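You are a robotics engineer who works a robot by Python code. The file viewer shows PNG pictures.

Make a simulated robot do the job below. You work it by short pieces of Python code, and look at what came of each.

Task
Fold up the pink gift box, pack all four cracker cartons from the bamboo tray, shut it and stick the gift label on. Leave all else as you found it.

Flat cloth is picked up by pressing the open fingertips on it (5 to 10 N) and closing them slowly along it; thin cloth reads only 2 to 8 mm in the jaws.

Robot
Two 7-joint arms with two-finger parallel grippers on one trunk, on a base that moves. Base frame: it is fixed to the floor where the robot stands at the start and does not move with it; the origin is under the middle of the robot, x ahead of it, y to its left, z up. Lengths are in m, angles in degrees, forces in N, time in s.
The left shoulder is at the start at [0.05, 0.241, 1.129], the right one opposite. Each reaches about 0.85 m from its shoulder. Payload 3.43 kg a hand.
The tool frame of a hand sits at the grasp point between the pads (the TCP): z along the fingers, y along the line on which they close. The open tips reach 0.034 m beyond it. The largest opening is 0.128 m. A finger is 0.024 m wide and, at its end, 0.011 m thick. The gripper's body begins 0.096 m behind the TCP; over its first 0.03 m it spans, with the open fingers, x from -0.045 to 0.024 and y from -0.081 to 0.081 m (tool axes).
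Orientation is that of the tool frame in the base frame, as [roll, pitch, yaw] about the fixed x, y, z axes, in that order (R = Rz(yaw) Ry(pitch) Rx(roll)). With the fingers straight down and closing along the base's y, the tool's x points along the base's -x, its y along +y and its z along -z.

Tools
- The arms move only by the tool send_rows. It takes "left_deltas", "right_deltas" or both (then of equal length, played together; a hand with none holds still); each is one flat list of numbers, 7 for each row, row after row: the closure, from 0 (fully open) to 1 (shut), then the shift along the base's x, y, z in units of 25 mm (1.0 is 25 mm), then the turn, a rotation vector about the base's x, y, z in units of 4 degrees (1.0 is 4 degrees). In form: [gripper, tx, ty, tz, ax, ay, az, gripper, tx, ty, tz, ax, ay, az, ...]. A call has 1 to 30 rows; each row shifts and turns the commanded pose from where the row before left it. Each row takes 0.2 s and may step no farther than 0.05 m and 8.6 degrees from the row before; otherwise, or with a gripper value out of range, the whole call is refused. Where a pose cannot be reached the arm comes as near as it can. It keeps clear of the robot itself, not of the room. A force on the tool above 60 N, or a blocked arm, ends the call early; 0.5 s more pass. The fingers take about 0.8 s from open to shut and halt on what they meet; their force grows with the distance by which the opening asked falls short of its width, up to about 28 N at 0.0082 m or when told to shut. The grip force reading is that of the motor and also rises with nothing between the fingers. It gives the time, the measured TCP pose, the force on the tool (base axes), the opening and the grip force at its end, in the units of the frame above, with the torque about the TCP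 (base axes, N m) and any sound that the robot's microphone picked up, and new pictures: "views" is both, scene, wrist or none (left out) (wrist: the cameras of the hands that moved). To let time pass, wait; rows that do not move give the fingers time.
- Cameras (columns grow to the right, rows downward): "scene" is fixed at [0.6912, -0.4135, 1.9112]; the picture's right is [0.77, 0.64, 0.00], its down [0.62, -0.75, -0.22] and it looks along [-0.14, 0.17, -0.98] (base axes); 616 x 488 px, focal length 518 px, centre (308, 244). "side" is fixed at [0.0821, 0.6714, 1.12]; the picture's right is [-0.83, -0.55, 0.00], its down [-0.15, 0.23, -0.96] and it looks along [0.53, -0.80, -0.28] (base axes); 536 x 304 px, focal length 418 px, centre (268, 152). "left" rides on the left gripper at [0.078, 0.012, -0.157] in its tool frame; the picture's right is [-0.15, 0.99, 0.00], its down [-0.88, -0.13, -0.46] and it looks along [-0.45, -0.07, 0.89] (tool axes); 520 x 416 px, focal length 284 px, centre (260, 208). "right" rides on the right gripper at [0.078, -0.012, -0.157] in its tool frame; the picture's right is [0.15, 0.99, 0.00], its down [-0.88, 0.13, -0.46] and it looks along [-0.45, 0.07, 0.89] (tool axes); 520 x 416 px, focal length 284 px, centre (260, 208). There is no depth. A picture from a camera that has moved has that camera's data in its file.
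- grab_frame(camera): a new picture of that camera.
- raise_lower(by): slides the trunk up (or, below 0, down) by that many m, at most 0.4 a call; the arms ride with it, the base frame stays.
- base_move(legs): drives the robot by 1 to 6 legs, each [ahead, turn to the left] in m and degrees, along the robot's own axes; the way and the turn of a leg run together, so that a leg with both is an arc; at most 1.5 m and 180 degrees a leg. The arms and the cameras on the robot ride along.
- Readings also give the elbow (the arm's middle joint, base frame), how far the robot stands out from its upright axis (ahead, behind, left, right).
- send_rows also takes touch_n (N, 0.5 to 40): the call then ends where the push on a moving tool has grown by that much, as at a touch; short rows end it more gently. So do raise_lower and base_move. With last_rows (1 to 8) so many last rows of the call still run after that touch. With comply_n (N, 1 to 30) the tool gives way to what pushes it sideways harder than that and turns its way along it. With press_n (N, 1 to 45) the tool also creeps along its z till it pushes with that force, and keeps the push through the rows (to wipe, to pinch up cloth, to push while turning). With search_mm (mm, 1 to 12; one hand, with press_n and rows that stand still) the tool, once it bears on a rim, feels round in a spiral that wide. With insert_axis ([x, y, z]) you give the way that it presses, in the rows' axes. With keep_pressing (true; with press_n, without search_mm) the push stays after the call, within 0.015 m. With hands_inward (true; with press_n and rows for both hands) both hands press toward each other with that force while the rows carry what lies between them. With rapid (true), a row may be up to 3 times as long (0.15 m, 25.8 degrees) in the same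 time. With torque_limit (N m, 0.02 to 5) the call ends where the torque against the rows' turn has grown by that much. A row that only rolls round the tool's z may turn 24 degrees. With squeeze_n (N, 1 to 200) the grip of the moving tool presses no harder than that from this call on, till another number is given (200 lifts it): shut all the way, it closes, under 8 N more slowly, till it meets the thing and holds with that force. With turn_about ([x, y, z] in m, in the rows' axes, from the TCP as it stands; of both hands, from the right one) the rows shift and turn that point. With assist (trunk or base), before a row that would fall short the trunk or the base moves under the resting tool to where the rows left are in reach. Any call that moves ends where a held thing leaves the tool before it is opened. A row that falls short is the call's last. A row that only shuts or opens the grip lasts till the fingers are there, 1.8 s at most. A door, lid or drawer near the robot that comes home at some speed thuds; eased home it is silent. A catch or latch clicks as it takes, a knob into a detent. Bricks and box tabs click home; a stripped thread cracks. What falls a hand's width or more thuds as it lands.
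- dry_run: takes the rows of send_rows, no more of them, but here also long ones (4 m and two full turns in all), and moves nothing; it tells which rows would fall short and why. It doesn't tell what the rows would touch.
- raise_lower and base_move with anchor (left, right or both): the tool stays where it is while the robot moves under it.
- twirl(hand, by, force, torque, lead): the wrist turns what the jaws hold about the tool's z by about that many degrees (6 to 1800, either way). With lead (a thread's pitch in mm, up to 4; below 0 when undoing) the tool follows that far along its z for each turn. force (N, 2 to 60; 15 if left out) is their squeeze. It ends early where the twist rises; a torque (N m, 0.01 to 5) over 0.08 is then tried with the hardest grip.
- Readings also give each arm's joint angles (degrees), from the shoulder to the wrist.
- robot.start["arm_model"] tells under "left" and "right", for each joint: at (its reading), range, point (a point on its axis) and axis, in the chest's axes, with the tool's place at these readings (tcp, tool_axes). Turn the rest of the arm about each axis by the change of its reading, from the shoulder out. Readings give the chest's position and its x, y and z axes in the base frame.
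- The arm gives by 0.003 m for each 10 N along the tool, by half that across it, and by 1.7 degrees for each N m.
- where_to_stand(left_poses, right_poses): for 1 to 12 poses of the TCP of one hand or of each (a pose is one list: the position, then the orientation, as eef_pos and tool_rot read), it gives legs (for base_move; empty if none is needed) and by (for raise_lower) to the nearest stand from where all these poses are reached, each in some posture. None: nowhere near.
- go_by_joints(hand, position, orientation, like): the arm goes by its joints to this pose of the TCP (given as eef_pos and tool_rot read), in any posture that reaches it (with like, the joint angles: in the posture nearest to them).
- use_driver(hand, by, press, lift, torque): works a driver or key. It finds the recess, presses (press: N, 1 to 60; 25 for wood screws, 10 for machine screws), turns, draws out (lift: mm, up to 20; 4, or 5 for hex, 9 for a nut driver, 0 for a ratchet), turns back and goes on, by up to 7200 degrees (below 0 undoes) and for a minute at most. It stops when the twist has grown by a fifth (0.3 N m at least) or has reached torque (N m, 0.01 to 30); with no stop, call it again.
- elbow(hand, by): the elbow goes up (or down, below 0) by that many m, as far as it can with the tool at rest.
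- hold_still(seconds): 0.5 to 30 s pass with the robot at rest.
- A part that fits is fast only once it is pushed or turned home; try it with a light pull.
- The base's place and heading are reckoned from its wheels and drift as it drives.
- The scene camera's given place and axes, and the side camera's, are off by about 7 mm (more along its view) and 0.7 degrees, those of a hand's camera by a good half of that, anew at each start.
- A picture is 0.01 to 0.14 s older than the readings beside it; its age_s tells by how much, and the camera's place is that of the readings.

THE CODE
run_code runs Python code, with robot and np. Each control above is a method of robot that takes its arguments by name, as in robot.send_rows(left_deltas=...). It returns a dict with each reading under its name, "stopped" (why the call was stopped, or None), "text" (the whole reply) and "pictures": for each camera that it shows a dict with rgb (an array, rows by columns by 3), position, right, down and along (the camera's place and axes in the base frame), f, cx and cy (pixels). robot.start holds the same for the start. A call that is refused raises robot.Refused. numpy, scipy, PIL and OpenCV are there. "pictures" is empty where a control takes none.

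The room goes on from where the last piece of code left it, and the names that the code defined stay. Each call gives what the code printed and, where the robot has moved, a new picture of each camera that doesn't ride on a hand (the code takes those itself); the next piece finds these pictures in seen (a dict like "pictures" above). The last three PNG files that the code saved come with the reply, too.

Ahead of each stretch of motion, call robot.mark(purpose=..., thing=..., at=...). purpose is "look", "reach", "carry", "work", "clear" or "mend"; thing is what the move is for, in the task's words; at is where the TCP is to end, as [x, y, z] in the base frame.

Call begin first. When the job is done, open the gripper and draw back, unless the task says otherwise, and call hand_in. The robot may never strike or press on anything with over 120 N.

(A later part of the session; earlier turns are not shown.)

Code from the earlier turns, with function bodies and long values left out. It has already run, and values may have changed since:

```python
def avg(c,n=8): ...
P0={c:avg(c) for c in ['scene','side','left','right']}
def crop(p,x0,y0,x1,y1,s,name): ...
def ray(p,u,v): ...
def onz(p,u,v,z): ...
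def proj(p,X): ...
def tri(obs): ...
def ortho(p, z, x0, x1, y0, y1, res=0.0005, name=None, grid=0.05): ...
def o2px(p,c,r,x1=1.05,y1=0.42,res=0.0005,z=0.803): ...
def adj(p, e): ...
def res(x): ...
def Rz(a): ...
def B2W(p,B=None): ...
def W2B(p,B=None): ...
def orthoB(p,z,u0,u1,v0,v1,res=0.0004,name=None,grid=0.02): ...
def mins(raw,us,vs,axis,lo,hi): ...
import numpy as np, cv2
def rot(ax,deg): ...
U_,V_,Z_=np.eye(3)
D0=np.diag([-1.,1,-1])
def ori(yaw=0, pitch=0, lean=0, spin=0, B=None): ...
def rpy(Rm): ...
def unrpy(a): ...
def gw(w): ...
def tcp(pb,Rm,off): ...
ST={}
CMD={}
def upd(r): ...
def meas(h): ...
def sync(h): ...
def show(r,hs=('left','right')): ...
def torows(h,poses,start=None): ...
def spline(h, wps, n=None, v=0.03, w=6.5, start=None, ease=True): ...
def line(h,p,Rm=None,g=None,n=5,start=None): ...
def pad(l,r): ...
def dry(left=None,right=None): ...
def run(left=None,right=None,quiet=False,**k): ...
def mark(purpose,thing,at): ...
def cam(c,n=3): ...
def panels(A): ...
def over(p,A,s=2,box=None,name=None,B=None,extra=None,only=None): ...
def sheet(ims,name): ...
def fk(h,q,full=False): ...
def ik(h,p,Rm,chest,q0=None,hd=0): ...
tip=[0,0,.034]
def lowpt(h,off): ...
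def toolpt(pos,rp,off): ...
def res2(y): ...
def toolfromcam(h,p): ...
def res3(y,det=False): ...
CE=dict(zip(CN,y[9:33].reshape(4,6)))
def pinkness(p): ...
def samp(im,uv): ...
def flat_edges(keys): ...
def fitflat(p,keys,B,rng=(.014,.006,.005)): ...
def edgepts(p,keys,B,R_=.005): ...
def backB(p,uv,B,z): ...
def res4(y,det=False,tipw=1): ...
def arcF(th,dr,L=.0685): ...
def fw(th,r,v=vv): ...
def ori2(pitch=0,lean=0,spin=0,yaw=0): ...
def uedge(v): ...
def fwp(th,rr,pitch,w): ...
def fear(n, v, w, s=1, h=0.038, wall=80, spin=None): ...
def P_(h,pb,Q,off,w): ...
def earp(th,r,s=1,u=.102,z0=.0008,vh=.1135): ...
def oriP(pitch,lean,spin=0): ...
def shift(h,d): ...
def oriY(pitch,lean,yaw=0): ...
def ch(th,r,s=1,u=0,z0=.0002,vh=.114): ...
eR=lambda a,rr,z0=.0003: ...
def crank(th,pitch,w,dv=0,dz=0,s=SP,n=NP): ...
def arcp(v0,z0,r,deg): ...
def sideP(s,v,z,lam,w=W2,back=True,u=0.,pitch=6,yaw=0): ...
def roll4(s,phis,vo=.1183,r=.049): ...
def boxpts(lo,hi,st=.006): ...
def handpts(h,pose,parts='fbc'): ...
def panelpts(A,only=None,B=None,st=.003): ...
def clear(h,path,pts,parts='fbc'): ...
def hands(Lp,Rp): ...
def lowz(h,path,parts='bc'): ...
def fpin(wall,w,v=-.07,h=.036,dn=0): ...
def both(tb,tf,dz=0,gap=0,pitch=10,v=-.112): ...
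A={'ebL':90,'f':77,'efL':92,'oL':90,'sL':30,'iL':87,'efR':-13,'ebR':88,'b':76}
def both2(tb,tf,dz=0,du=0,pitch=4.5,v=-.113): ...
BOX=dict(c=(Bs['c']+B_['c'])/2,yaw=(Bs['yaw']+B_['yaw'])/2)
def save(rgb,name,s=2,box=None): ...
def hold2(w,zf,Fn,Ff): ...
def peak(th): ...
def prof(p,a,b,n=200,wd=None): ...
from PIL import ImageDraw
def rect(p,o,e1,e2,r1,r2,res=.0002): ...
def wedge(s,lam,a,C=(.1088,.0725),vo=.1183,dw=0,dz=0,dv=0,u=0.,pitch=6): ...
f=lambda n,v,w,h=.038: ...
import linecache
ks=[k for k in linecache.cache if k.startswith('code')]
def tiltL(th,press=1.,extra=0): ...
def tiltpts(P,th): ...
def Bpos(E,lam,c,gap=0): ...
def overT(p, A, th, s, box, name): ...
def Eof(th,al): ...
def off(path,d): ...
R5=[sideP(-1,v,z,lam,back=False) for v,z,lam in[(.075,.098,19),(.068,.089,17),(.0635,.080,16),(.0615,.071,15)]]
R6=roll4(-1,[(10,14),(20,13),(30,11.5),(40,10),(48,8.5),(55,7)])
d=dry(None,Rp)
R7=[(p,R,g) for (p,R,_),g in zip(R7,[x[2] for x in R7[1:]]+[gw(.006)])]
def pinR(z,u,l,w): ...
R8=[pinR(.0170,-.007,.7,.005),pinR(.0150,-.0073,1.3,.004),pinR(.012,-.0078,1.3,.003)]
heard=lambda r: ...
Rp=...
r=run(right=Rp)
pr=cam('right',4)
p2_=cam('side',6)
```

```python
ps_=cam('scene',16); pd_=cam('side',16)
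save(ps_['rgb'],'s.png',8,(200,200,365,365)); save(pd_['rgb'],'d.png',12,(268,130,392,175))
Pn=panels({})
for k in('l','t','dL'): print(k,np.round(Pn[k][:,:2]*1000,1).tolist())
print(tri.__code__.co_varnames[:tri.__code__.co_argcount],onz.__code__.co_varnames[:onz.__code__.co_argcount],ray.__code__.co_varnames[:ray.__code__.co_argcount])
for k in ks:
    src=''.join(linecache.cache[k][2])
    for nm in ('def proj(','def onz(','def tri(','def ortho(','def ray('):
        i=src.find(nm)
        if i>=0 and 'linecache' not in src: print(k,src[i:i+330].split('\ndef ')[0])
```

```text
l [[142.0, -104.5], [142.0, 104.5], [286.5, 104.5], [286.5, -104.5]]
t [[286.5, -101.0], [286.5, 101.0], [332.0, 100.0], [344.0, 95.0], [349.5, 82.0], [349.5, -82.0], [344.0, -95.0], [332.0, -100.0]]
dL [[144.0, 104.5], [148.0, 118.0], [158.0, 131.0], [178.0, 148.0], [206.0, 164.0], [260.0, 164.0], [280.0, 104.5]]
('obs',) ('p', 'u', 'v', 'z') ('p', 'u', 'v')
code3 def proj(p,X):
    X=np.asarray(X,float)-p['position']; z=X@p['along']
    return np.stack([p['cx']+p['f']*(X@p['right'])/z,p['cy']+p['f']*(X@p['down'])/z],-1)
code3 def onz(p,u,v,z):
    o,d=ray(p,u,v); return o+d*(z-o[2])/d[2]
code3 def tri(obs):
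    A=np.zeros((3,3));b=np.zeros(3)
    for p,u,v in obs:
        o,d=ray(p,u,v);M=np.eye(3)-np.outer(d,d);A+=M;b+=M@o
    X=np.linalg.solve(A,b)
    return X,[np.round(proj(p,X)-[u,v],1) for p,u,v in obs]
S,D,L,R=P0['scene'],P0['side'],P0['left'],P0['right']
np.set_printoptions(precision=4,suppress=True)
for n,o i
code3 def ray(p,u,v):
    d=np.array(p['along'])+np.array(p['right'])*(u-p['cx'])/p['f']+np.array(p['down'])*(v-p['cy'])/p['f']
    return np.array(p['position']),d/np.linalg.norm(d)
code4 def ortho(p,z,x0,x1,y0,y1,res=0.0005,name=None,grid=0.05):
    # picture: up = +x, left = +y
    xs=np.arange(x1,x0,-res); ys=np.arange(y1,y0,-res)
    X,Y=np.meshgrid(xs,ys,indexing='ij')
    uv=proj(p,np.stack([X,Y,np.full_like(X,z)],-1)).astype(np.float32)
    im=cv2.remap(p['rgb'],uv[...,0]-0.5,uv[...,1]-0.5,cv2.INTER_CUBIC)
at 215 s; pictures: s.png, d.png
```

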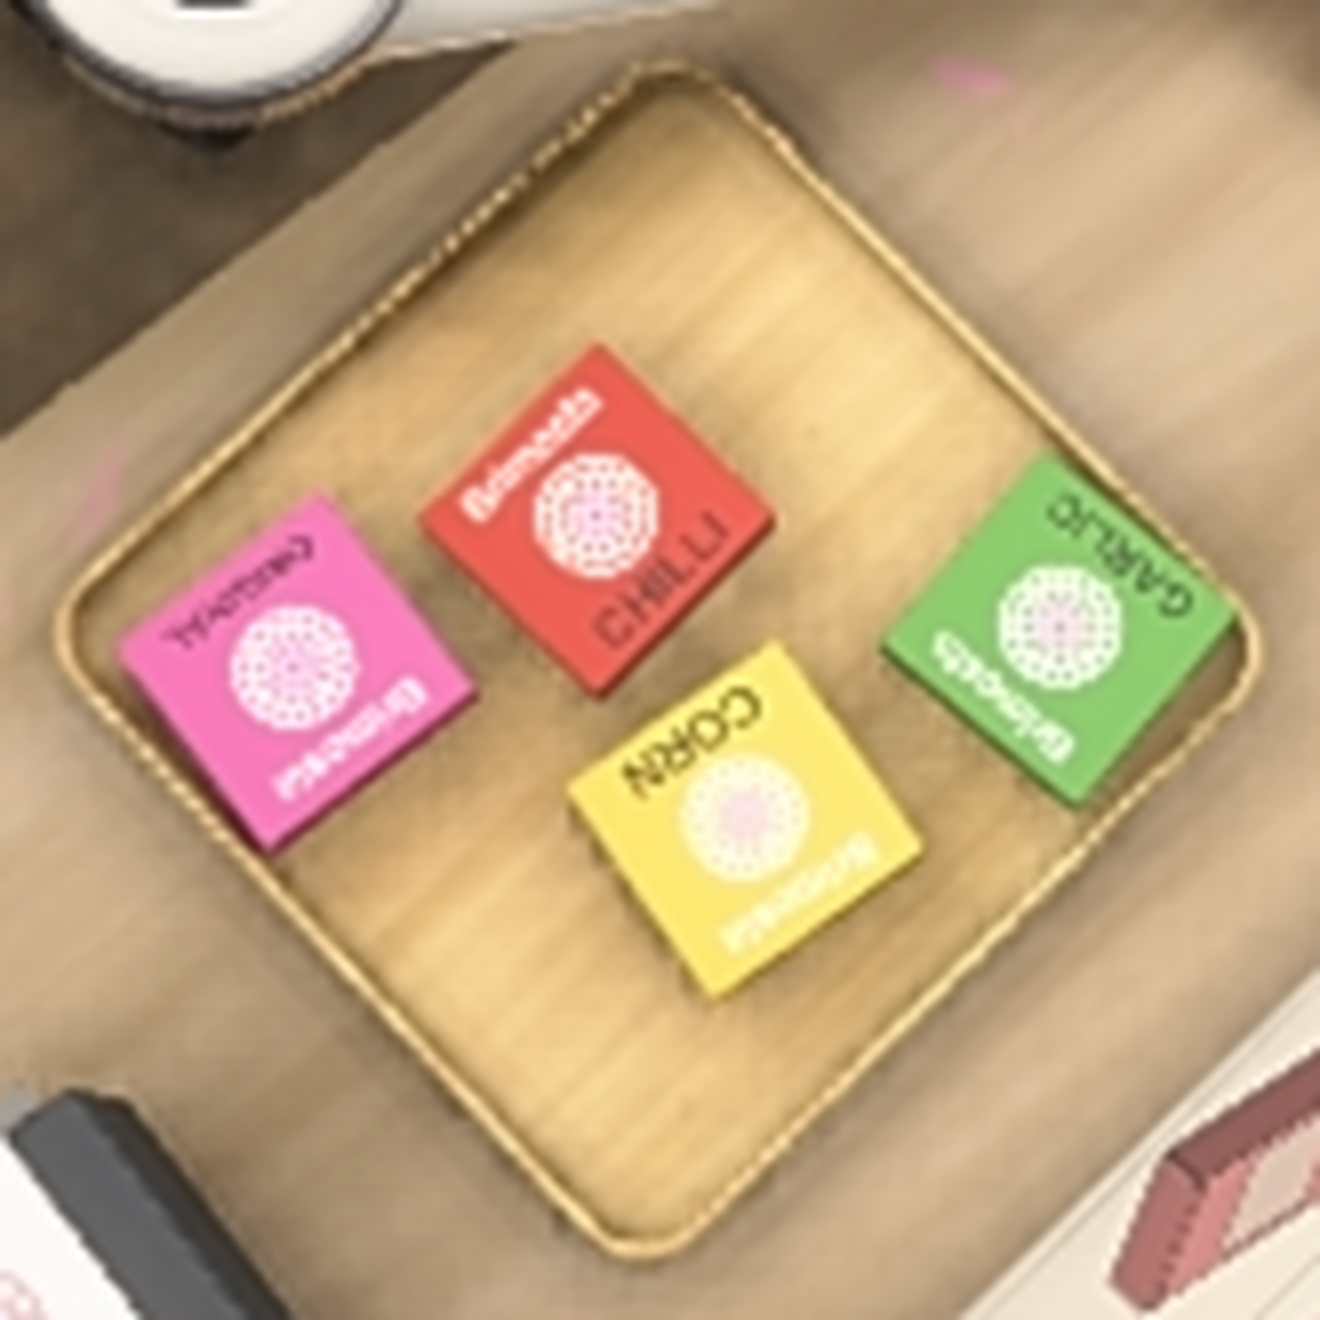

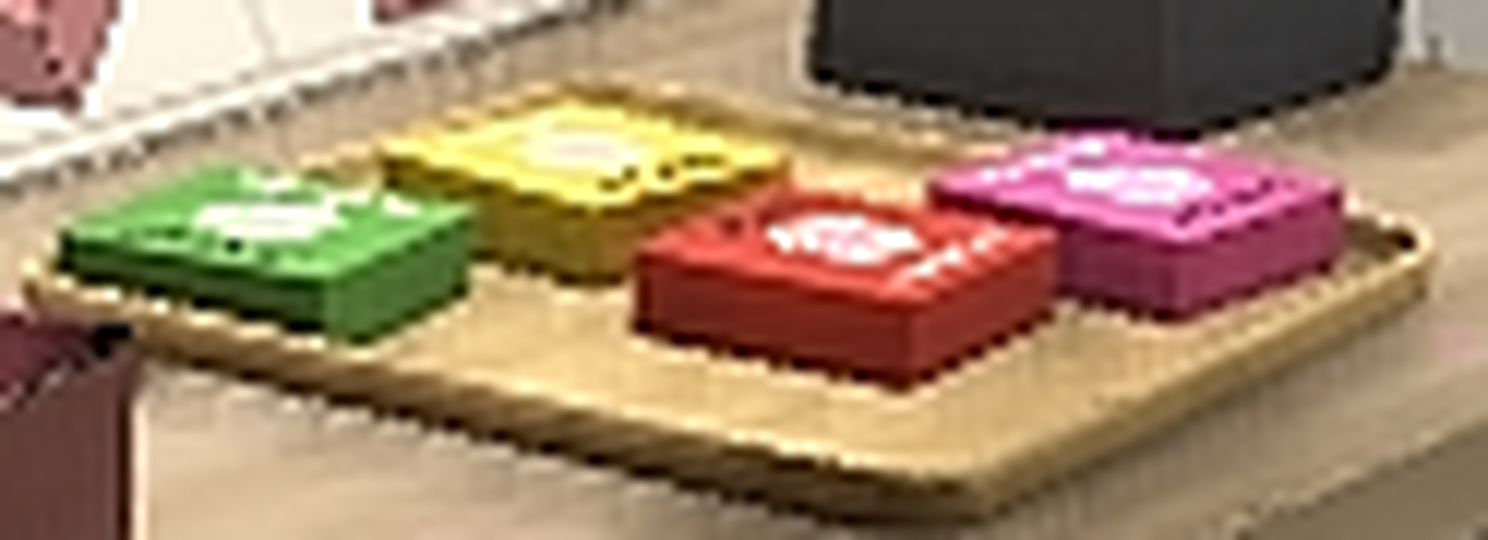

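```python
from scipy.optimize import least_squares
sc={'green':[(1236,610),(1045,452),(880,640),(1077,800)],'yellow':[(924,850),(776,640),(566,790),(716,997)],'red':[(777,515),(598,340),(418,518),(598,690)],'magenta':[(480,692),(323,490),(116,648),(272,848)]}
sd={'green':[(62,235),(335,275),(476,208),(222,168)],'yellow':[(383,155),(590,205),(790,162),(565,100)],'red':[(638,250),(908,300),(1055,232),None],'magenta':[(930,185),(1178,237),(1342,188),(1090,130)]}
sb={'red':[(0,(636,328)),(1,(905,388))],'green':[(2,(472,285))],'yellow':[(1,(585,283))],'magenta':[(1,(1175,320))]}
names=list(sc); CS=np.array([[1,1],[-1,1],[-1,-1],[1,-1]])/2
def corners(x,y,yaw,a,z): return np.c_[(CS*a)@Rz(yaw)[:2,:2].T+[x,y],np.full(4,z)]
def res(x):
    a,zt,h=x[:3]; r=[]
    for i,n in enumerate(names):
        C=corners(*x[3+3*i:6+3*i],a,zt)
        r+=list((proj(ps_,C)-(np.array(sc[n])/8+[200,200])).ravel()*2)
        for j,q in enumerate(sd[n]):
            if q: r+=list(proj(pd_,C[j])+x[15:17]-(np.array(q)/12+[268,130]))
        for j,q in sb[n]: r+=list(proj(pd_,C[j]-[0,0,h])+x[15:17]-(np.array(q)/12+[268,130]))
    return np.r_[r,x[15:17]/1.]
o=least_squares(res,[.068,.828,.022,.62,-.245,0,.588,-.338,0,.505,-.302,0,.47,-.385,0,0,0]); x=o.x
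print(x[:3],x[15:],np.abs(o.fun).max())
CT={n:x[3+3*i:6+3*i].copy() for i,n in enumerate(names)}
for n in names: print(n,CT[n][:2].round(4),np.degrees(CT[n][2]).round(1))
# tray rim
rim=[(1075,452),(1180,545),(1245,690),(1100,830),(900,1035),(700,1235),(590,1230),(300,905),(85,690),(85,585),(350,365),(620,90),(720,95),(900,270)]
print(np.round([onz(ps_,200+u/8,200+v/8,.815)[:2] for u,v in rim],3).tolist())
im=ortho(ps_,x[1],.39,.72,-.48,-.16,res=.0003,name='s.png',grid=.02)
```

```text
[0.067  0.8254 0.018 ] [-0.6389  0.2452] 1.066353289241988
green [ 0.6165 -0.2511] -0.2
yellow [ 0.5862 -0.3432] -14.5
red [ 0.5039 -0.307 ] -4.5
magenta [ 0.47   -0.3889] -11.8
[[0.589, -0.211], [0.627, -0.212], [0.665, -0.232], [0.659, -0.285], [0.653, -0.36], [0.646, -0.432], [0.623, -0.45], [0.51, -0.435], [0.428, -0.429], [0.409, -0.408], [0.424, -0.318], [0.43, -0.212], [0.452, -0.196], [0.521, -0.202]]
at 215 s; pictures: s.png
```

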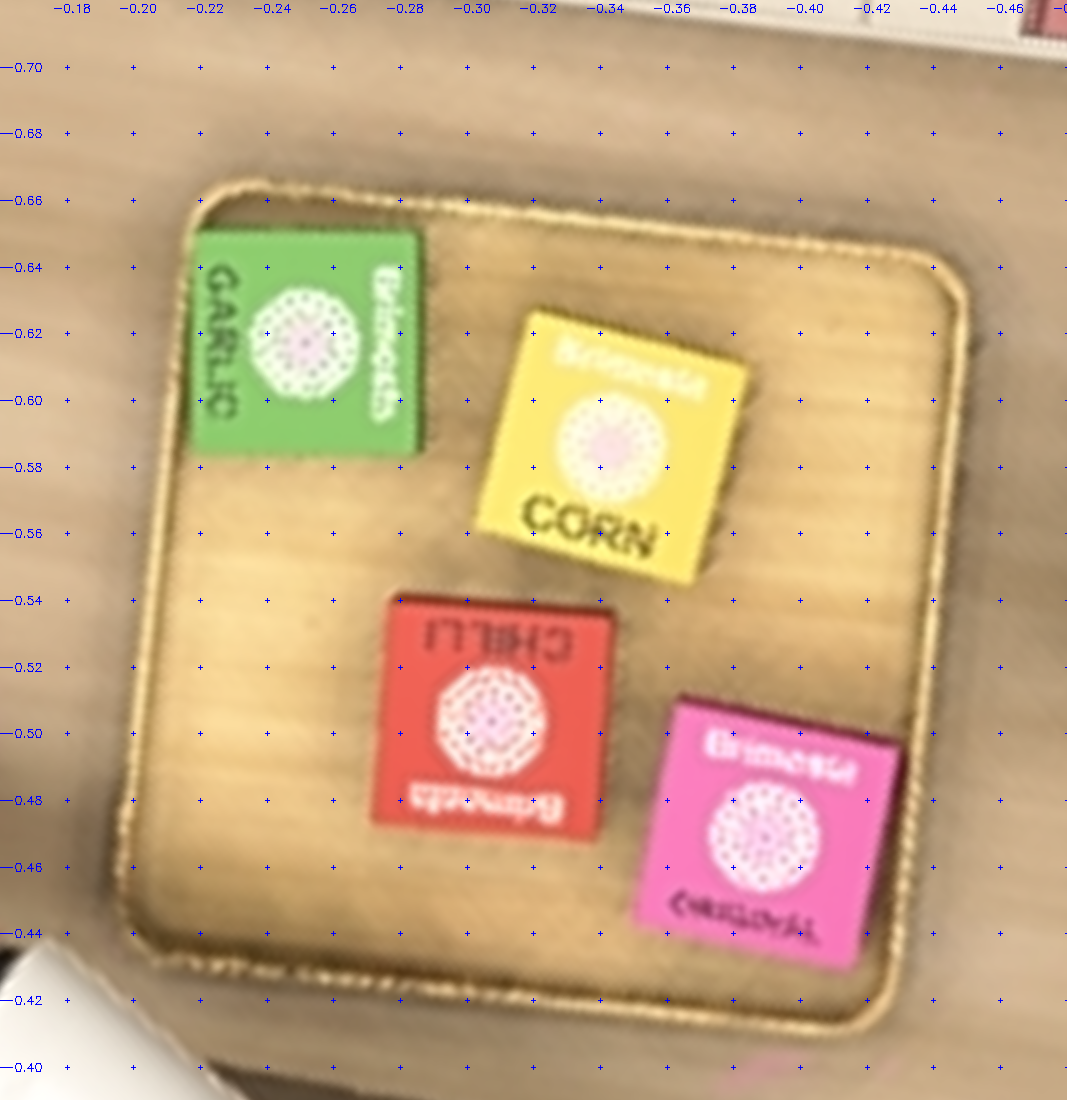

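```python
def lidfr(beta,b=85.):
    t=np.radians(b); H=np.array([.074+.068*np.cos(t),0,.00075+.068*np.sin(t)]); q=np.radians(beta)
    return H,np.array([-np.sin(q),0,np.cos(q)]),np.array([-np.cos(q),0,-np.sin(q)])
def flap(sg,beta,dl,w,s=.083,n=.030,io=45.,out=0.,b=85.):
    H,sh,nh=lidfr(beta,b); d=np.radians(dl); i=np.radians(io)
    fh=sg*np.array([0,1.,0])*np.cos(d)+nh*np.sin(d)
    z=-(np.cos(i)*sh+np.sin(i)*fh); x=np.sin(i)*sh-np.cos(i)*fh; Q=Rz(BOX['yaw'])@np.c_[x,np.cross(z,x),z]
    return (tcp(H+s*sh+[0,sg*.1045,0]+n*fh-out*z,Q,tip),Q,gw(w))
def flapseq(sg):
    return [flap(sg,-5,0,.03,out=.085),flap(sg,-5,0,.03)]+[flap(sg,-5,d,0) for d in (25,50,75,96)]+[flap(sg,be,96,0) for be in (10,28,46)]+[flap(sg,46,90,.012,out=.07)]
for h,sg in(('left',1),('right',-1)):
    sq=flapseq(sg); c0=CMD[h]
    pre=[(c0[0]+[0,0,.1],c0[1],0.7)]
    path=spline(h,pre+sq,n=30,ease=False)
    r_=robot.dry_run(**{h+'_deltas':torows(h,path)}); print(h,r_['text'])
    print([np.round(p[0]-p[1][:,2]*.236,3).tolist() for p in sq])
    print(lowz(h,sq))
print(hands(flapseq(1),flapseq(-1)))
# the instruction sheet's corners
pd0=P0['side']; ps0=P0['scene']
print(tri([(ps_,477.5,350),(pd_,312.5,84)]) if False else '')
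save(ps_['rgb'],'s.png',3,(220,280,500,488)); save(adj(P0['side'],CE['side'])['rgb'],'d.png',4,(170,40,420,200));
```

```text
left left hand would fall short: row 10, 11, 12, 13, 27, 28, 29, 30 (row 10: the arm is stretched; short by 0.005 m and 2.0 degrees; another posture of the arm reaches the last pose; with assist the robot looks for a place from which the rows are in reach)
[[0.69, 0.471, 1.203], [0.686, 0.41, 1.143], [0.594, 0.387, 1.151], [0.52, 0.327, 1.158], [0.478, 0.241, 1.161], [0.474, 0.16, 1.162], [0.405, 0.158, 1.102], [0.347, 0.157, 1.009], [0.32, 0.156, 0.902], [0.248, 0.177, 0.9]]
[267, 207, 213, 218, 221, 222, 180, 119, 52, 51]
right right hand would fall short: row 29, 30 (row 29: joint 3, 5 at its end (1 is at the shoulder); short by 0.011 m and 3.0 degrees; another posture of the arm reaches the last pose; with assist the robot looks for a place from which the rows are in reach)
[[0.711, -0.3, 1.203], [0.705, -0.24, 1.143], [0.611, -0.222, 1.151], [0.534, -0.166, 1.158], [0.487, -0.082, 1.161], [0.479, -0.002, 1.162], [0.41, -0.004, 1.102], [0.351, -0.006, 1.009], [0.324, -0.007, 0.902], [0.254, -0.032, 0.9]]
[267, 207, 213, 218, 221, 222, 180, 119, 52, 51]
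[372, 252, 238, 218, 106, 8, 8, 8, 8, 47]
at 215 s; pictures: scene, side, s.png, d.png
```

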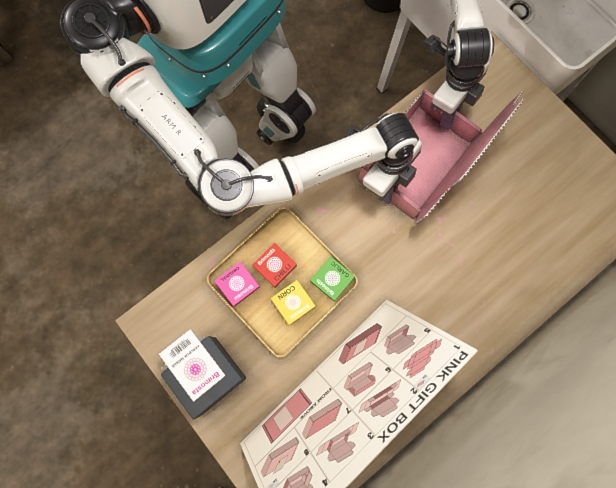

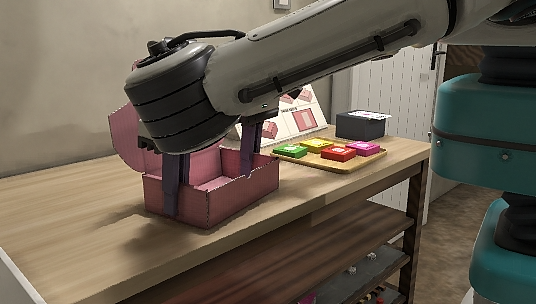

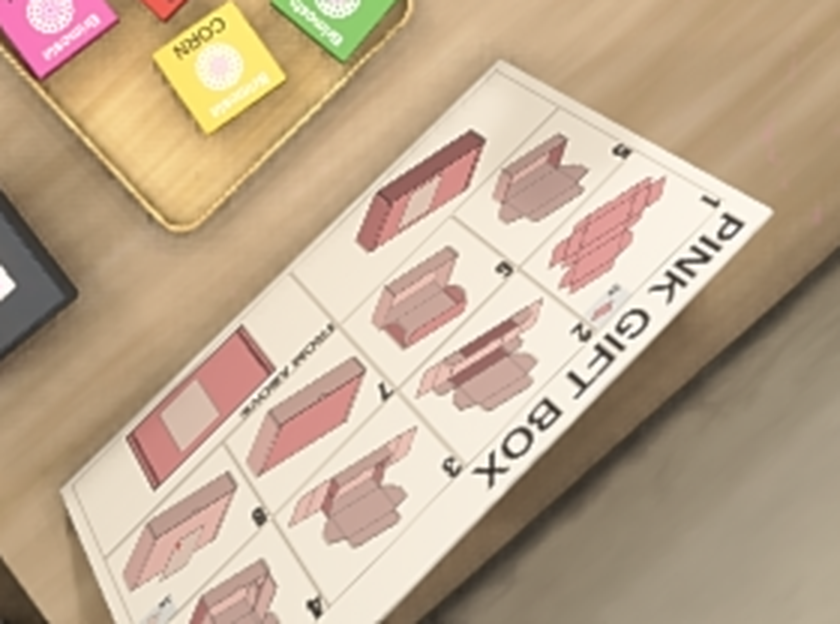

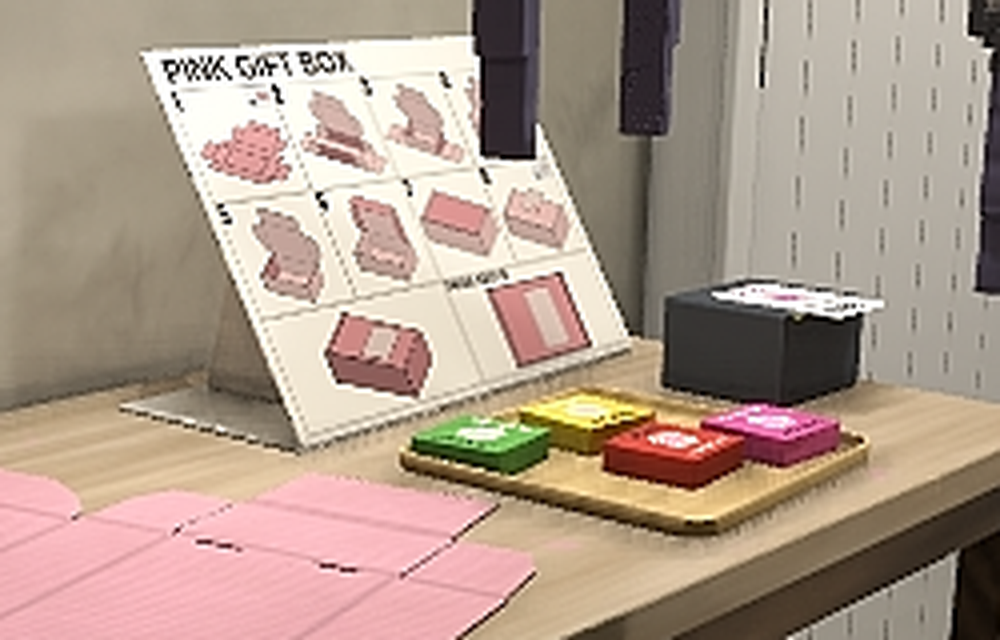

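```python
def shp(path,d): return [(p+np.array(d),R,g) for p,R,g in path]
def flapseq(sg,io,s,n,be=45,out=.05):
    F=lambda *a,**k: flap(sg,*a,s=s,n=n,io=io,**k)
    return [F(-5,0,.03,out=out),F(-5,0,.03)]+[F(-5,d,0) for d in (25,50,75,92)]+[F(b_,92,0) for b_ in (10,28,be)]+[F(be,90,.012,out=out)]
for io,s,n in((30,.090,.030),(22,.090,.036)):
    for d in([0,0,0],[-.025,0,0],[-.025,0,.05],[-.025,0,-.04]):
        out=[]
        for h,sg in(('left',1),('right',-1)):
            sq=shp(flapseq(sg,io,s,n),d); c0=CMD[h]
            path=spline(h,[(c0[0]+[0,0,.1],c0[1],0.7)],n=2,ease=False); path+=spline(h,sq[:1],n=6,start=path[-1],ease=False); path+=spline(h,sq[1:],n=22,start=path[-1],ease=False)
            out.append(robot.dry_run(**{h+'_deltas':torows(h,path)})['text'][:170])
        print(io,d,out)
    print(hands(flapseq(1,io,s,n),flapseq(-1,io,s,n)))
    for tk in(0,44,55):
        print(tk,[clear('left',[flap(1,-5,dl,0.002,s=s,n=n,io=io)],panelpts(dict(b=85,t=tk),['t','l']))[0] for dl in(0,30,60,92)])
```

```text
30 [0, 0, 0] ['left hand would fall short: row 27, 28, 29, 30 (row 27: joint 3, 5 at its end (1 is at the shoulder); short by 0.009 m and 4.0 degrees; another posture of the arm reaches', 'every row is in reach']
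30 [-0.025, 0, 0] ['left hand would fall short: row 27, 28, 29, 30 (row 27: joint 3, 5 at its end (1 is at the shoulder); short by 0.01 m and 4.0 degrees; another posture of the arm reaches ', 'every row is in reach']
30 [-0.025, 0, 0.05] ['left hand would fall short: row 27, 28, 29, 30 (row 27: joint 5 at its end (1 is at the shoulder); short by 0.007 m and 3.0 degrees; the last pose is in reach with the tr', 'every row is in reach']
30 [-0.025, 0, -0.04] ['left hand would fall short: row 27, 28, 29, 30 (row 27: joint 3, 5 at its end (1 is at the shoulder); short by 0.019 m and 8.0 degrees; another posture of the arm reaches', 'every row is in reach']
[298, 248, 232, 178, 90, 36, 36, 36, 36, 46]
0 [19, 19, 19, 19]
44 [19, 19, 19, 19]
55 [19, 19, 19, 13]
22 [0, 0, 0] ['left hand would fall short: row 27, 28, 29, 30 (row 27: joint 5 at its end (1 is at the shoulder); short by 0.006 m and 2.0 degrees; another posture of the arm reaches th', 'every row is in reach']
22 [-0.025, 0, 0] ['left hand would fall short: row 27, 28, 29, 30 (row 27: joint 5 at its end (1 is at the shoulder); short by 0.007 m and 3.0 degrees; the last pose is in reach with the tr', 'every row is in reach']
22 [-0.025, 0, 0.05] ['left hand would fall short: row 28, 29, 30 (row 28: joint 5 at its end (1 is at the shoulder); short by 0.014 m and 6.0 degrees; the last pose is in reach with the trunk ', 'every row is in reach']
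22 [-0.025, 0, -0.04] ['left hand would fall short: row 27, 28, 29, 30 (row 27: joint 5 at its end (1 is at the shoulder); short by 0.016 m and 7.0 degrees; another posture of the arm reaches th', 'every row is in reach']
[257, 220, 190, 162, 83, 37, 37, 37, 37, 46]
0 [24, 24, 24, 24]
44 [24, 24, 24, 17]
55 [24, 24, 22, 6]
at 215 s; pictures: scene, side
```

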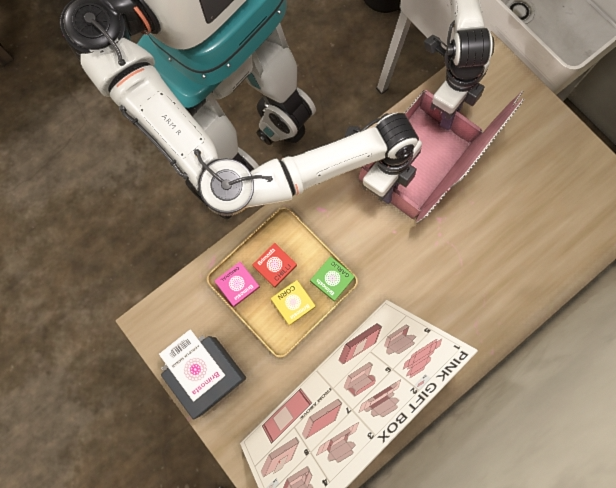

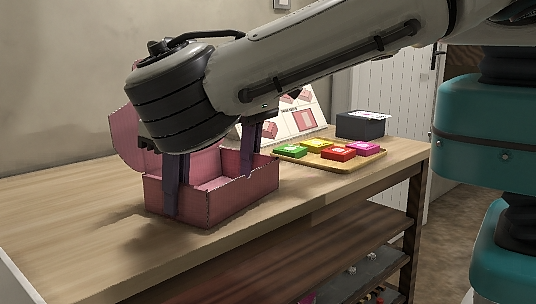

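```python
pd0=adj(P0['side'],CE['side'])
for nm,a,b in(('top left',(220+773/3,280+212/3),(170+139/4,40+49/4)),('bottom left',(220+500/3,280+59/3),(170+301/4,40+447/4)),('bottom right',(220+61/3,280+489/3),(170+632/4,40+349/4))):
    print(nm,tri([(ps_,*a),(pd0,*b)]))
for io,s,n in((25,.090,.035),(45,.083,.030)):
    for d in([-.01,-.04,0],[-.01,-.07,0],[-.02,-.09,0],[0,-.07,0]):
        out=[]
        for h,sg in(('left',1),('right',-1)):
            sq=shp(flapseq(sg,io,s,n),d); c0=CMD[h]
            path=spline(h,[(c0[0]+[0,0,.1],c0[1],0.7)],n=2,ease=False); path+=spline(h,sq[:1],n=6,start=path[-1],ease=False); path+=spline(h,sq[1:],n=22,start=path[-1],ease=False)
            out.append(robot.dry_run(**{h+'_deltas':torows(h,path)})['text'][:150])
        print(io,d,out)
```

```text
top left (array([ 0.8845, -0.2267,  1.0656]), [array([ 0.6, -0. ]), array([0.3, 0.1])])
bottom left (array([ 0.7347, -0.2093,  0.8061]), [array([0.7, 0.1]), array([0.6, 0.1])])
bottom right (array([ 0.6867, -0.6262,  0.8036]), [array([0.6, 0.1]), array([0.4, 0. ])])
25 [-0.01, -0.04, 0] ['left hand would fall short: row 28, 29, 30 (row 28: joint 3, 5 at its end (1 is at the shoulder); short by 0.005 m and 2.0 degrees; another posture of', 'every row is in reach']
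25 [-0.01, -0.07, 0] ['every row is in reach', 'every row is in reach']
25 [-0.02, -0.09, 0] ['every row is in reach', 'right hand would fall short: row 29 (row 29: joint 3, 5 at its end (1 is at the shoulder); short by 0.008 m and 2.0 degrees; another posture of the ar']
25 [0, -0.07, 0] ['every row is in reach', 'every row is in reach']
45 [-0.01, -0.04, 0] ['left hand would fall short: row 26, 27, 28, 29, 30 (row 26: joint 3, 5 at its end (1 is at the shoulder); short by 0.008 m and 4.0 degrees; another po', 'right hand would fall short: row 28, 29, 30 (row 28: joint 3, 5 at its end (1 is at the shoulder); short by 0.015 m and 7.0 degrees; another posture o']
45 [-0.01, -0.07, 0] ['left hand would fall short: row 27, 28, 29, 30 (row 27: joint 3, 5 at its end (1 is at the shoulder); short by 0.012 m and 5.0 degrees; another postur', 'right hand would fall short: row 27, 28, 29, 30 (row 27: joint 3, 5 at its end (1 is at the shoulder); short by 0.009 m and 4.0 degrees; another postu']
45 [-0.02, -0.09, 0] ['left hand would fall short: row 28, 29, 30 (row 28: joint 3, 5 at its end (1 is at the shoulder); short by 0.018 m and 8.0 degrees; another posture of', 'right hand would fall short: row 27, 28, 29, 30 (row 27: joint 3, 5 at its end (1 is at the shoulder); short by 0.018 m and 8.0 degrees; another postu']
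45 [0, -0.07, 0] ['left hand would fall short: row 27, 28, 29, 30 (row 27: joint 3, 5 at its end (1 is at the shoulder); short by 0.012 m and 5.0 degrees; another postur', 'right hand would fall short: row 27, 28, 29, 30 (row 27: joint 3, 5 at its end (1 is at the shoulder); short by 0.01 m and 4.0 degrees; another postur']
at 215 s; pictures: scene, side
```

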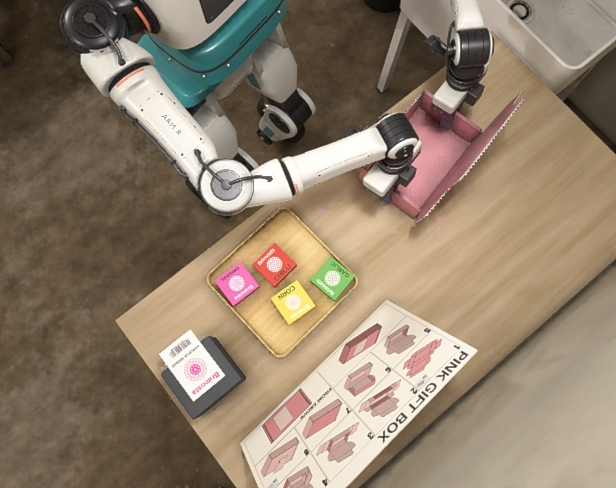

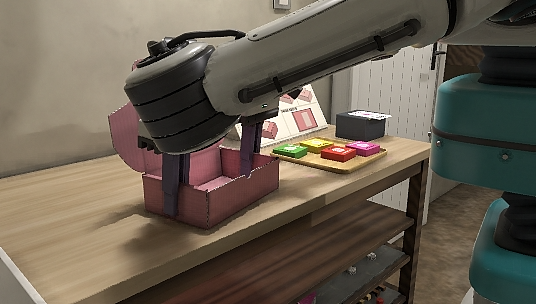

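```python
DS=np.array([-.002,-.072,0])
def unl(h):
    p,R=meas(h); return (p-[0,0,.0008],R,1.0)
uL,uR=unl('left'),unl('right')
pl_=line('left',uL[0],uL[1],1.0,n=3); pr_=line('right',uR[0],uR[1],1.0,n=3)
kk=[3*t*t-2*t**3 for t in np.linspace(0,1,7)[1:]]
pl_+=[(uL[0]+DS*k,uL[1],1.0) for k in kk]; pr_+=[(uR[0]+DS*k,uR[1],1.0) for k in kk]
d=dry(pl_,pr_)
if 'short' not in d['text']:
    mark('carry','pink gift box',pr_[-1][0])
    r=run(left=pl_,right=pr_); print(heard(r))
    BOX['c']=BOX['c']+DS
    mark('clear','pink gift box',pr_[-1][0]+[0,0,.08])
    e=lambda c,dz,w:(c[0]+[0,0,dz],c[1],gw(w))
    cl,cr=pl_[-1],pr_[-1]
    r=run(left=[e(cl,0,.024),e(cl,0,.026),e(cl,.003,.028),e(cl,.018,.03),e(cl,.045,.03),e(cl,.072,.03)],right=[e(cr,0,.024),e(cr,0,.026),e(cr,.003,.028),e(cr,.018,.03),e(cr,.045,.034),e(cr,.070,.04)]); print(heard(r))
    pl=cam('left',4); pr=cam('right',4); over(pl,A,2.4,None,name='lo.png'); over(pr,A,2.4,None,name='ro.png')
    p2_=cam('side',6); over(p2_,A,5,(120,60,350,240),name='do.png');
```

```text
DRY every row is in reach
t 217.2 stopped None
  left tipB [ 0.7 41.7 11. ] err [1.6 2.2 0.6] 0.3 F_B [1.8 3.1 4.2] T [-0.06, 0.15, 0.19] w 0.0087 28.3 q [61.8, 24.7, -68.0, 86.0, -122.0, 93.4, -124.4]
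  right tipB [  -0.5 -183.6   15.7] err [2.7 0.5 1. ] 0.2 F_B [-1.  -1.7 -0.1] T [0.02, -0.07, 0.16] w 0.009 28.2 q [74.5, 24.5, -86.0, 84.5, -110.1, 82.6, -121.0]
  TEXT ["left joints allow a turn about the tool's z of: [50.0, -320.0]", "right joints allow a turn about the tool's z of: [320.0, -50.0]"]
[]
t 220.8 stopped None
  left tipB [  2.7 111.   84.5] err [-0.3 -0.5  2.1] 0.4 F_B [ 0.1  0.2 -1. ] T [0.01, -0.01, 0.02] w 0.0299 0.1 q [68.4, 24.8, -65.4, 89.2, -116.3, 101.2, -122.8]
  right tipB [   1.2 -113.    85.9] err [ 0.3 -0.8  1.2] 0.3 F_B [ 0.2  0.5 -0.5] T [0.0, 0.01, 0.0] w 0.0399 0.1 q [80.8, 25.7, -82.6, 88.2, -104.9, 89.6, -119.9]
  TEXT ["left joints allow a turn about the tool's z of: [50.0, -300.0]", "right joints allow a turn about the tool's z of: [300.0, -50.0]"]
[]
at 221 s; pictures: scene, side, lo.png, ro.png, do.png
```

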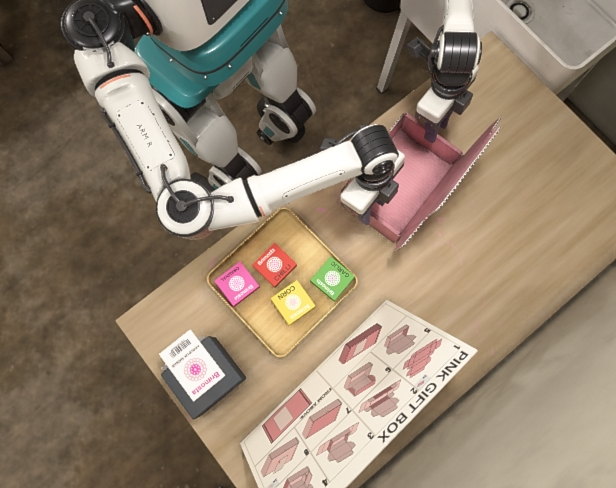

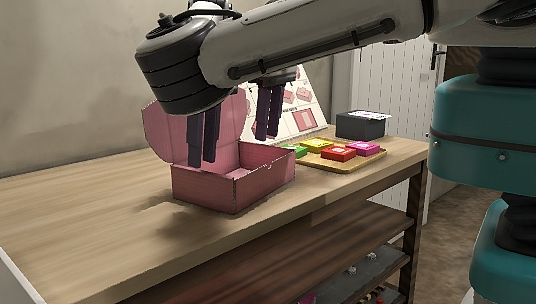

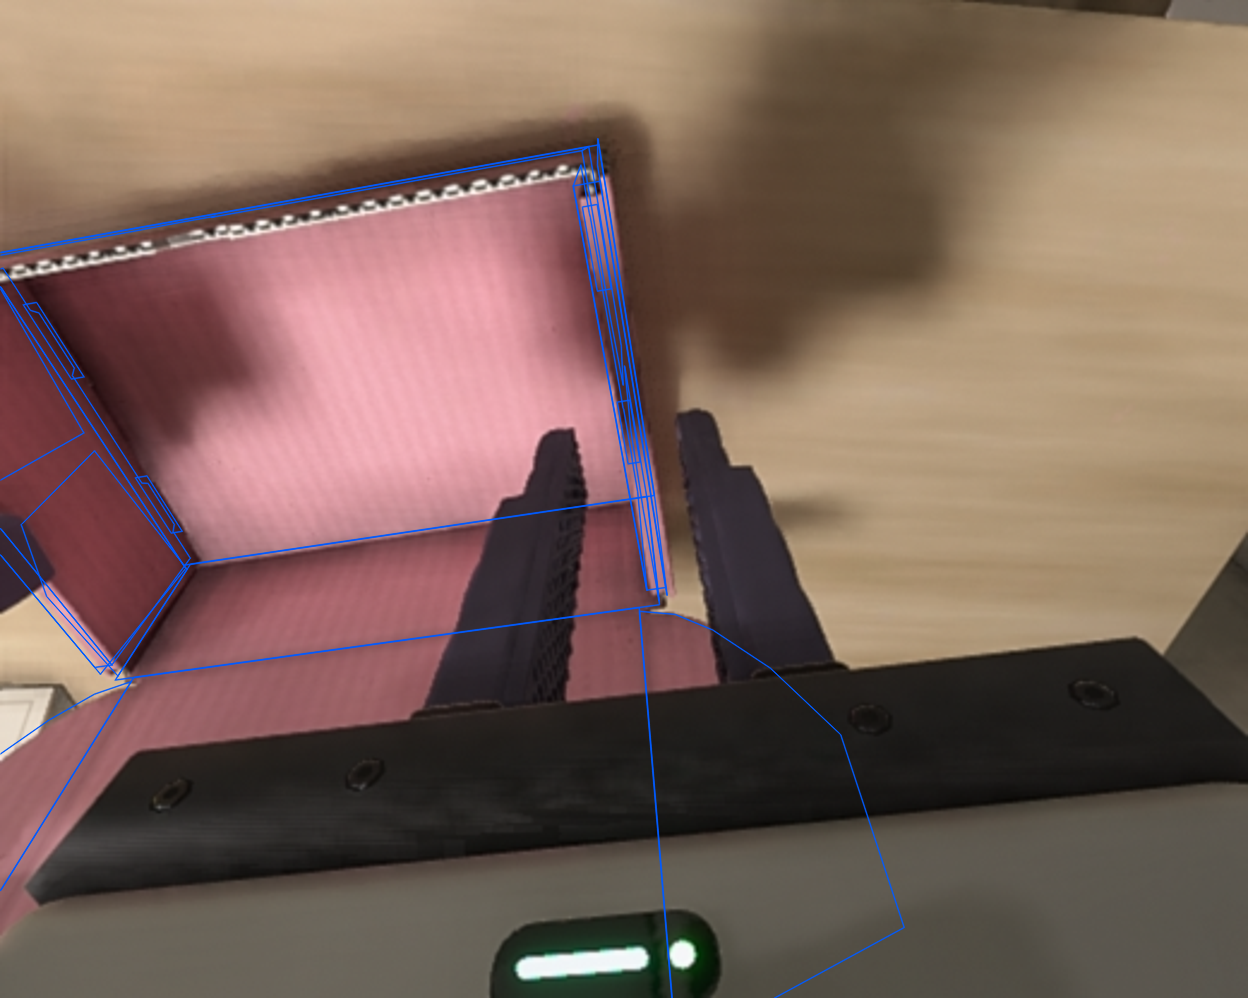

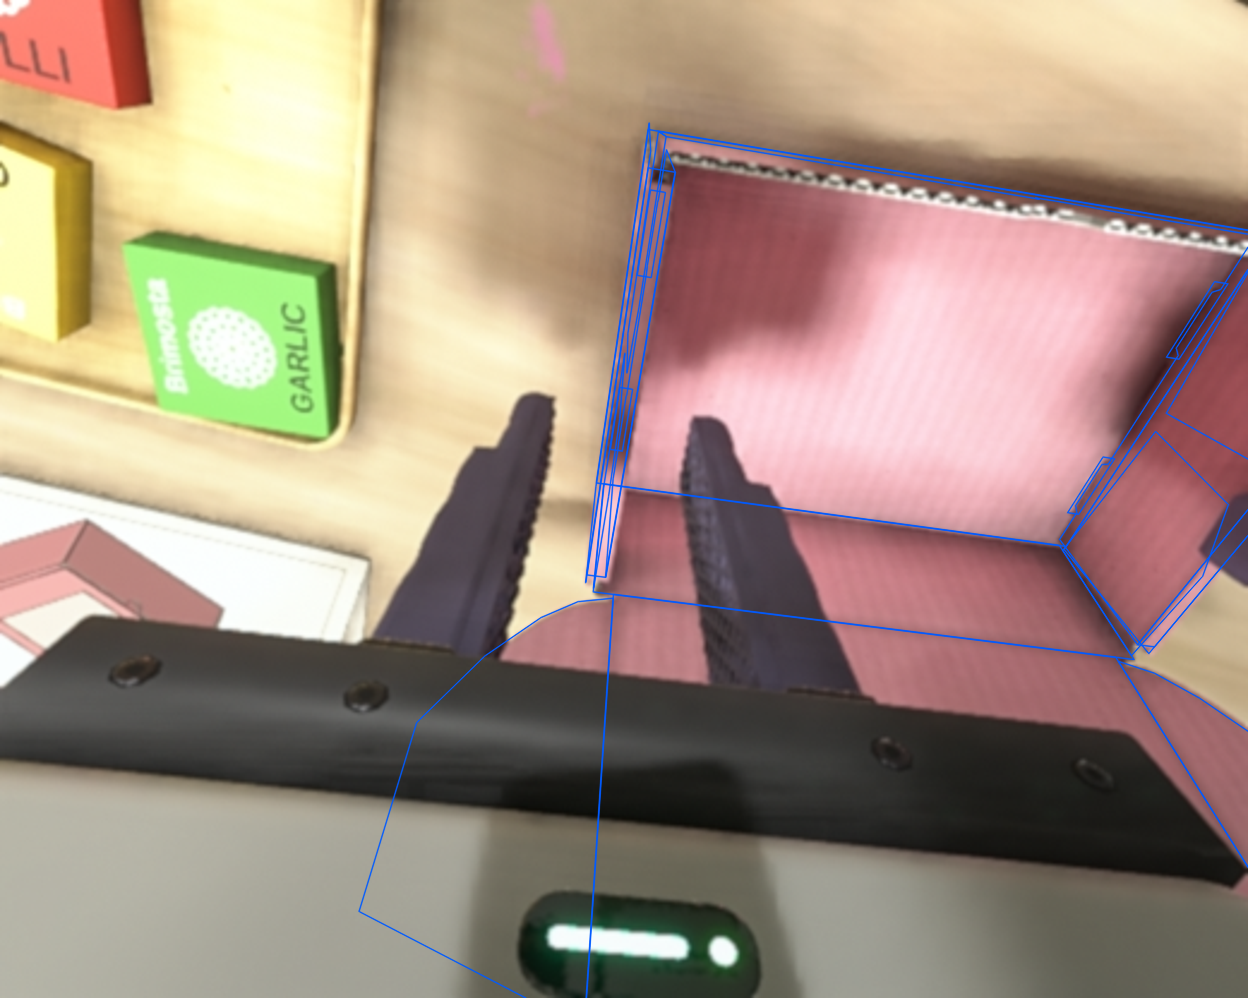

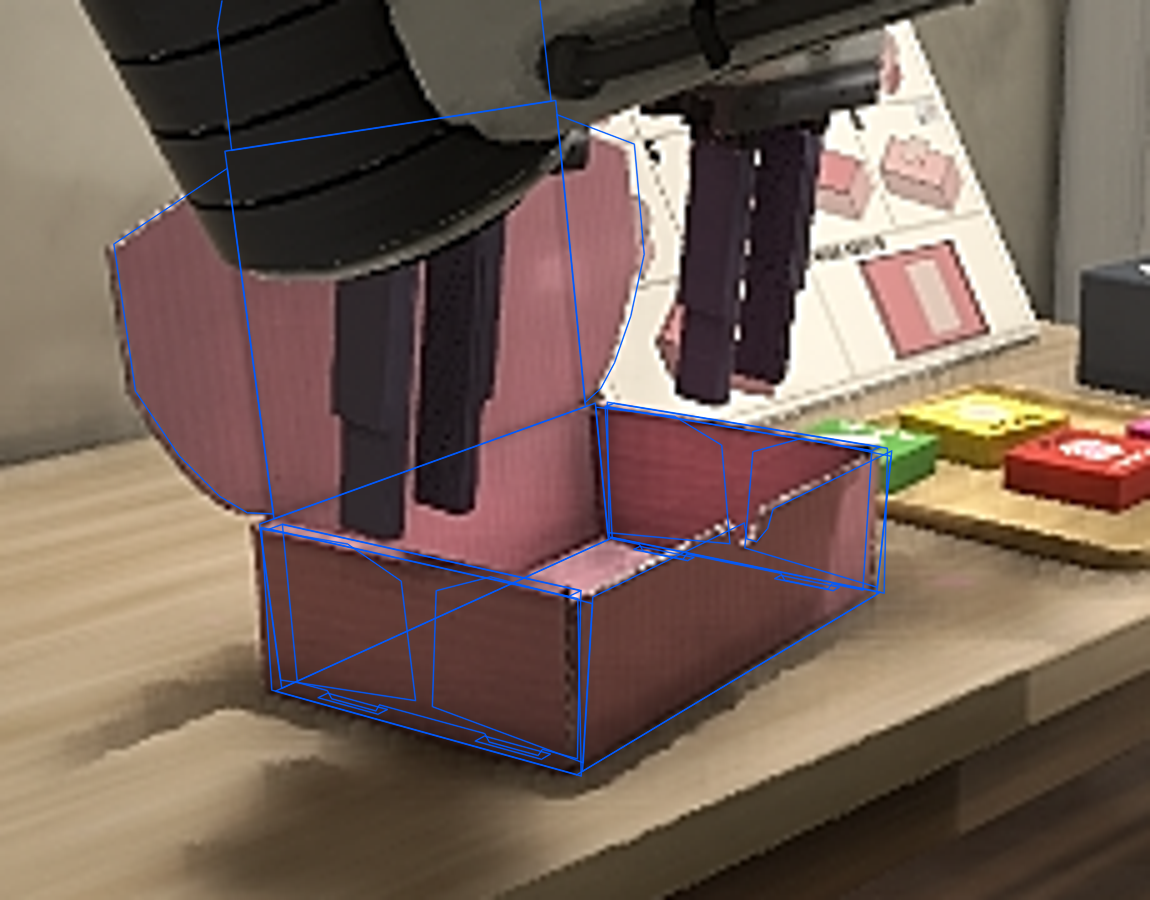

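```python
BOX['c']=B2W(np.array([.0008,.0015,0])); A.update(f=89,b=85)
CA,CZ,CH=.067,.8254,.018
def cori(yaw,pitch=5): return Rz(yaw)@rot(V_,-pitch)@D0
def cgrip(n,dz,w,dxy=(0,0)):
    x,y,yw=CT[n]; Q=cori(yw); return (np.array([x+dxy[0],y+dxy[1],CZ-.0098+dz])-Q@np.array(tip),Q,gw(w))
def overC(p,s,box,name,which=None):
    im=save(p['rgb'],name,s,box); d=ImageDraw.Draw(im); o=np.array(box[:2]) if box else np.zeros(2)
    for n in which or names:
        for z in (CZ,):
            q=(proj(p,corners(*CT[n],CA,z))-o)*s; d.line([tuple(a) for a in q]+[tuple(q[0])],fill=(0,60,255))
    im.save(name)
FL=lambda sg,*a,**k: flap(sg,*a,s=.090,n=.035,io=25,**k)
Rp=spline('right',[cgrip('green',.068,.07,(-.012,.055)),cgrip('green',.035,.082)],n=9)
wait=FL(1,-5,0,.03,out=.078)
Lp=spline('left',[P_('left',[.01,.175,.15],ori2(pitch=3,lean=-10,spin=35),tip,.03),wait],n=18)
allp=panelpts(A)
print(clear('right',Rp,allp)); print(clear('left',Lp,allp))
d=dry(Lp,Rp)
if 'short' not in d['text']:
    mark('reach','green cracker carton',Rp[-1][0])
    r=run(left=Lp,right=Rp)
    pr=cam('right',4); overC(pr,2.4,None,'ro.png'); pl=cam('left',4); over(pl,A,2.4,None,name='lo.png')
```

```text
[14, 14, 17, 29, 44, 58, 61, 57, 56]
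[21, 30, 40, 52, 46, 50, 53, 50, 45, 41, 34, 28, 24, 23, 27, 33, 38, 44]
DRY every row is in reach
t 224.9 stopped None
  left tipB [ 93.8 173.5 228.7] err [-0.1  1.2  0. ] 0.2 F_B [-0.2  0.5  0.9] T [0.03, 0.0, 0.02] w 0.0299 0.0 q [89.6, 20.9, -59.4, 35.4, -89.2, 104.7, -69.6]
  right tipB [  18.6 -263.7   49.9] err [-0.2 -0.3  0.8] 0.3 F_B [-0.4  0.5 -0.9] T [0.02, 0.03, -0.01] w 0.0817 0.0 q [77.0, 42.1, -81.9, 83.3, -102.7, 84.2, -138.9]
  TEXT ["left joints allow a turn about the tool's z of: [100.0, -240.0]", "right joints allow a turn about the tool's z of: [330.0, -30.0]"]
at 225 s; pictures: scene, side, ro.png, lo.png
```

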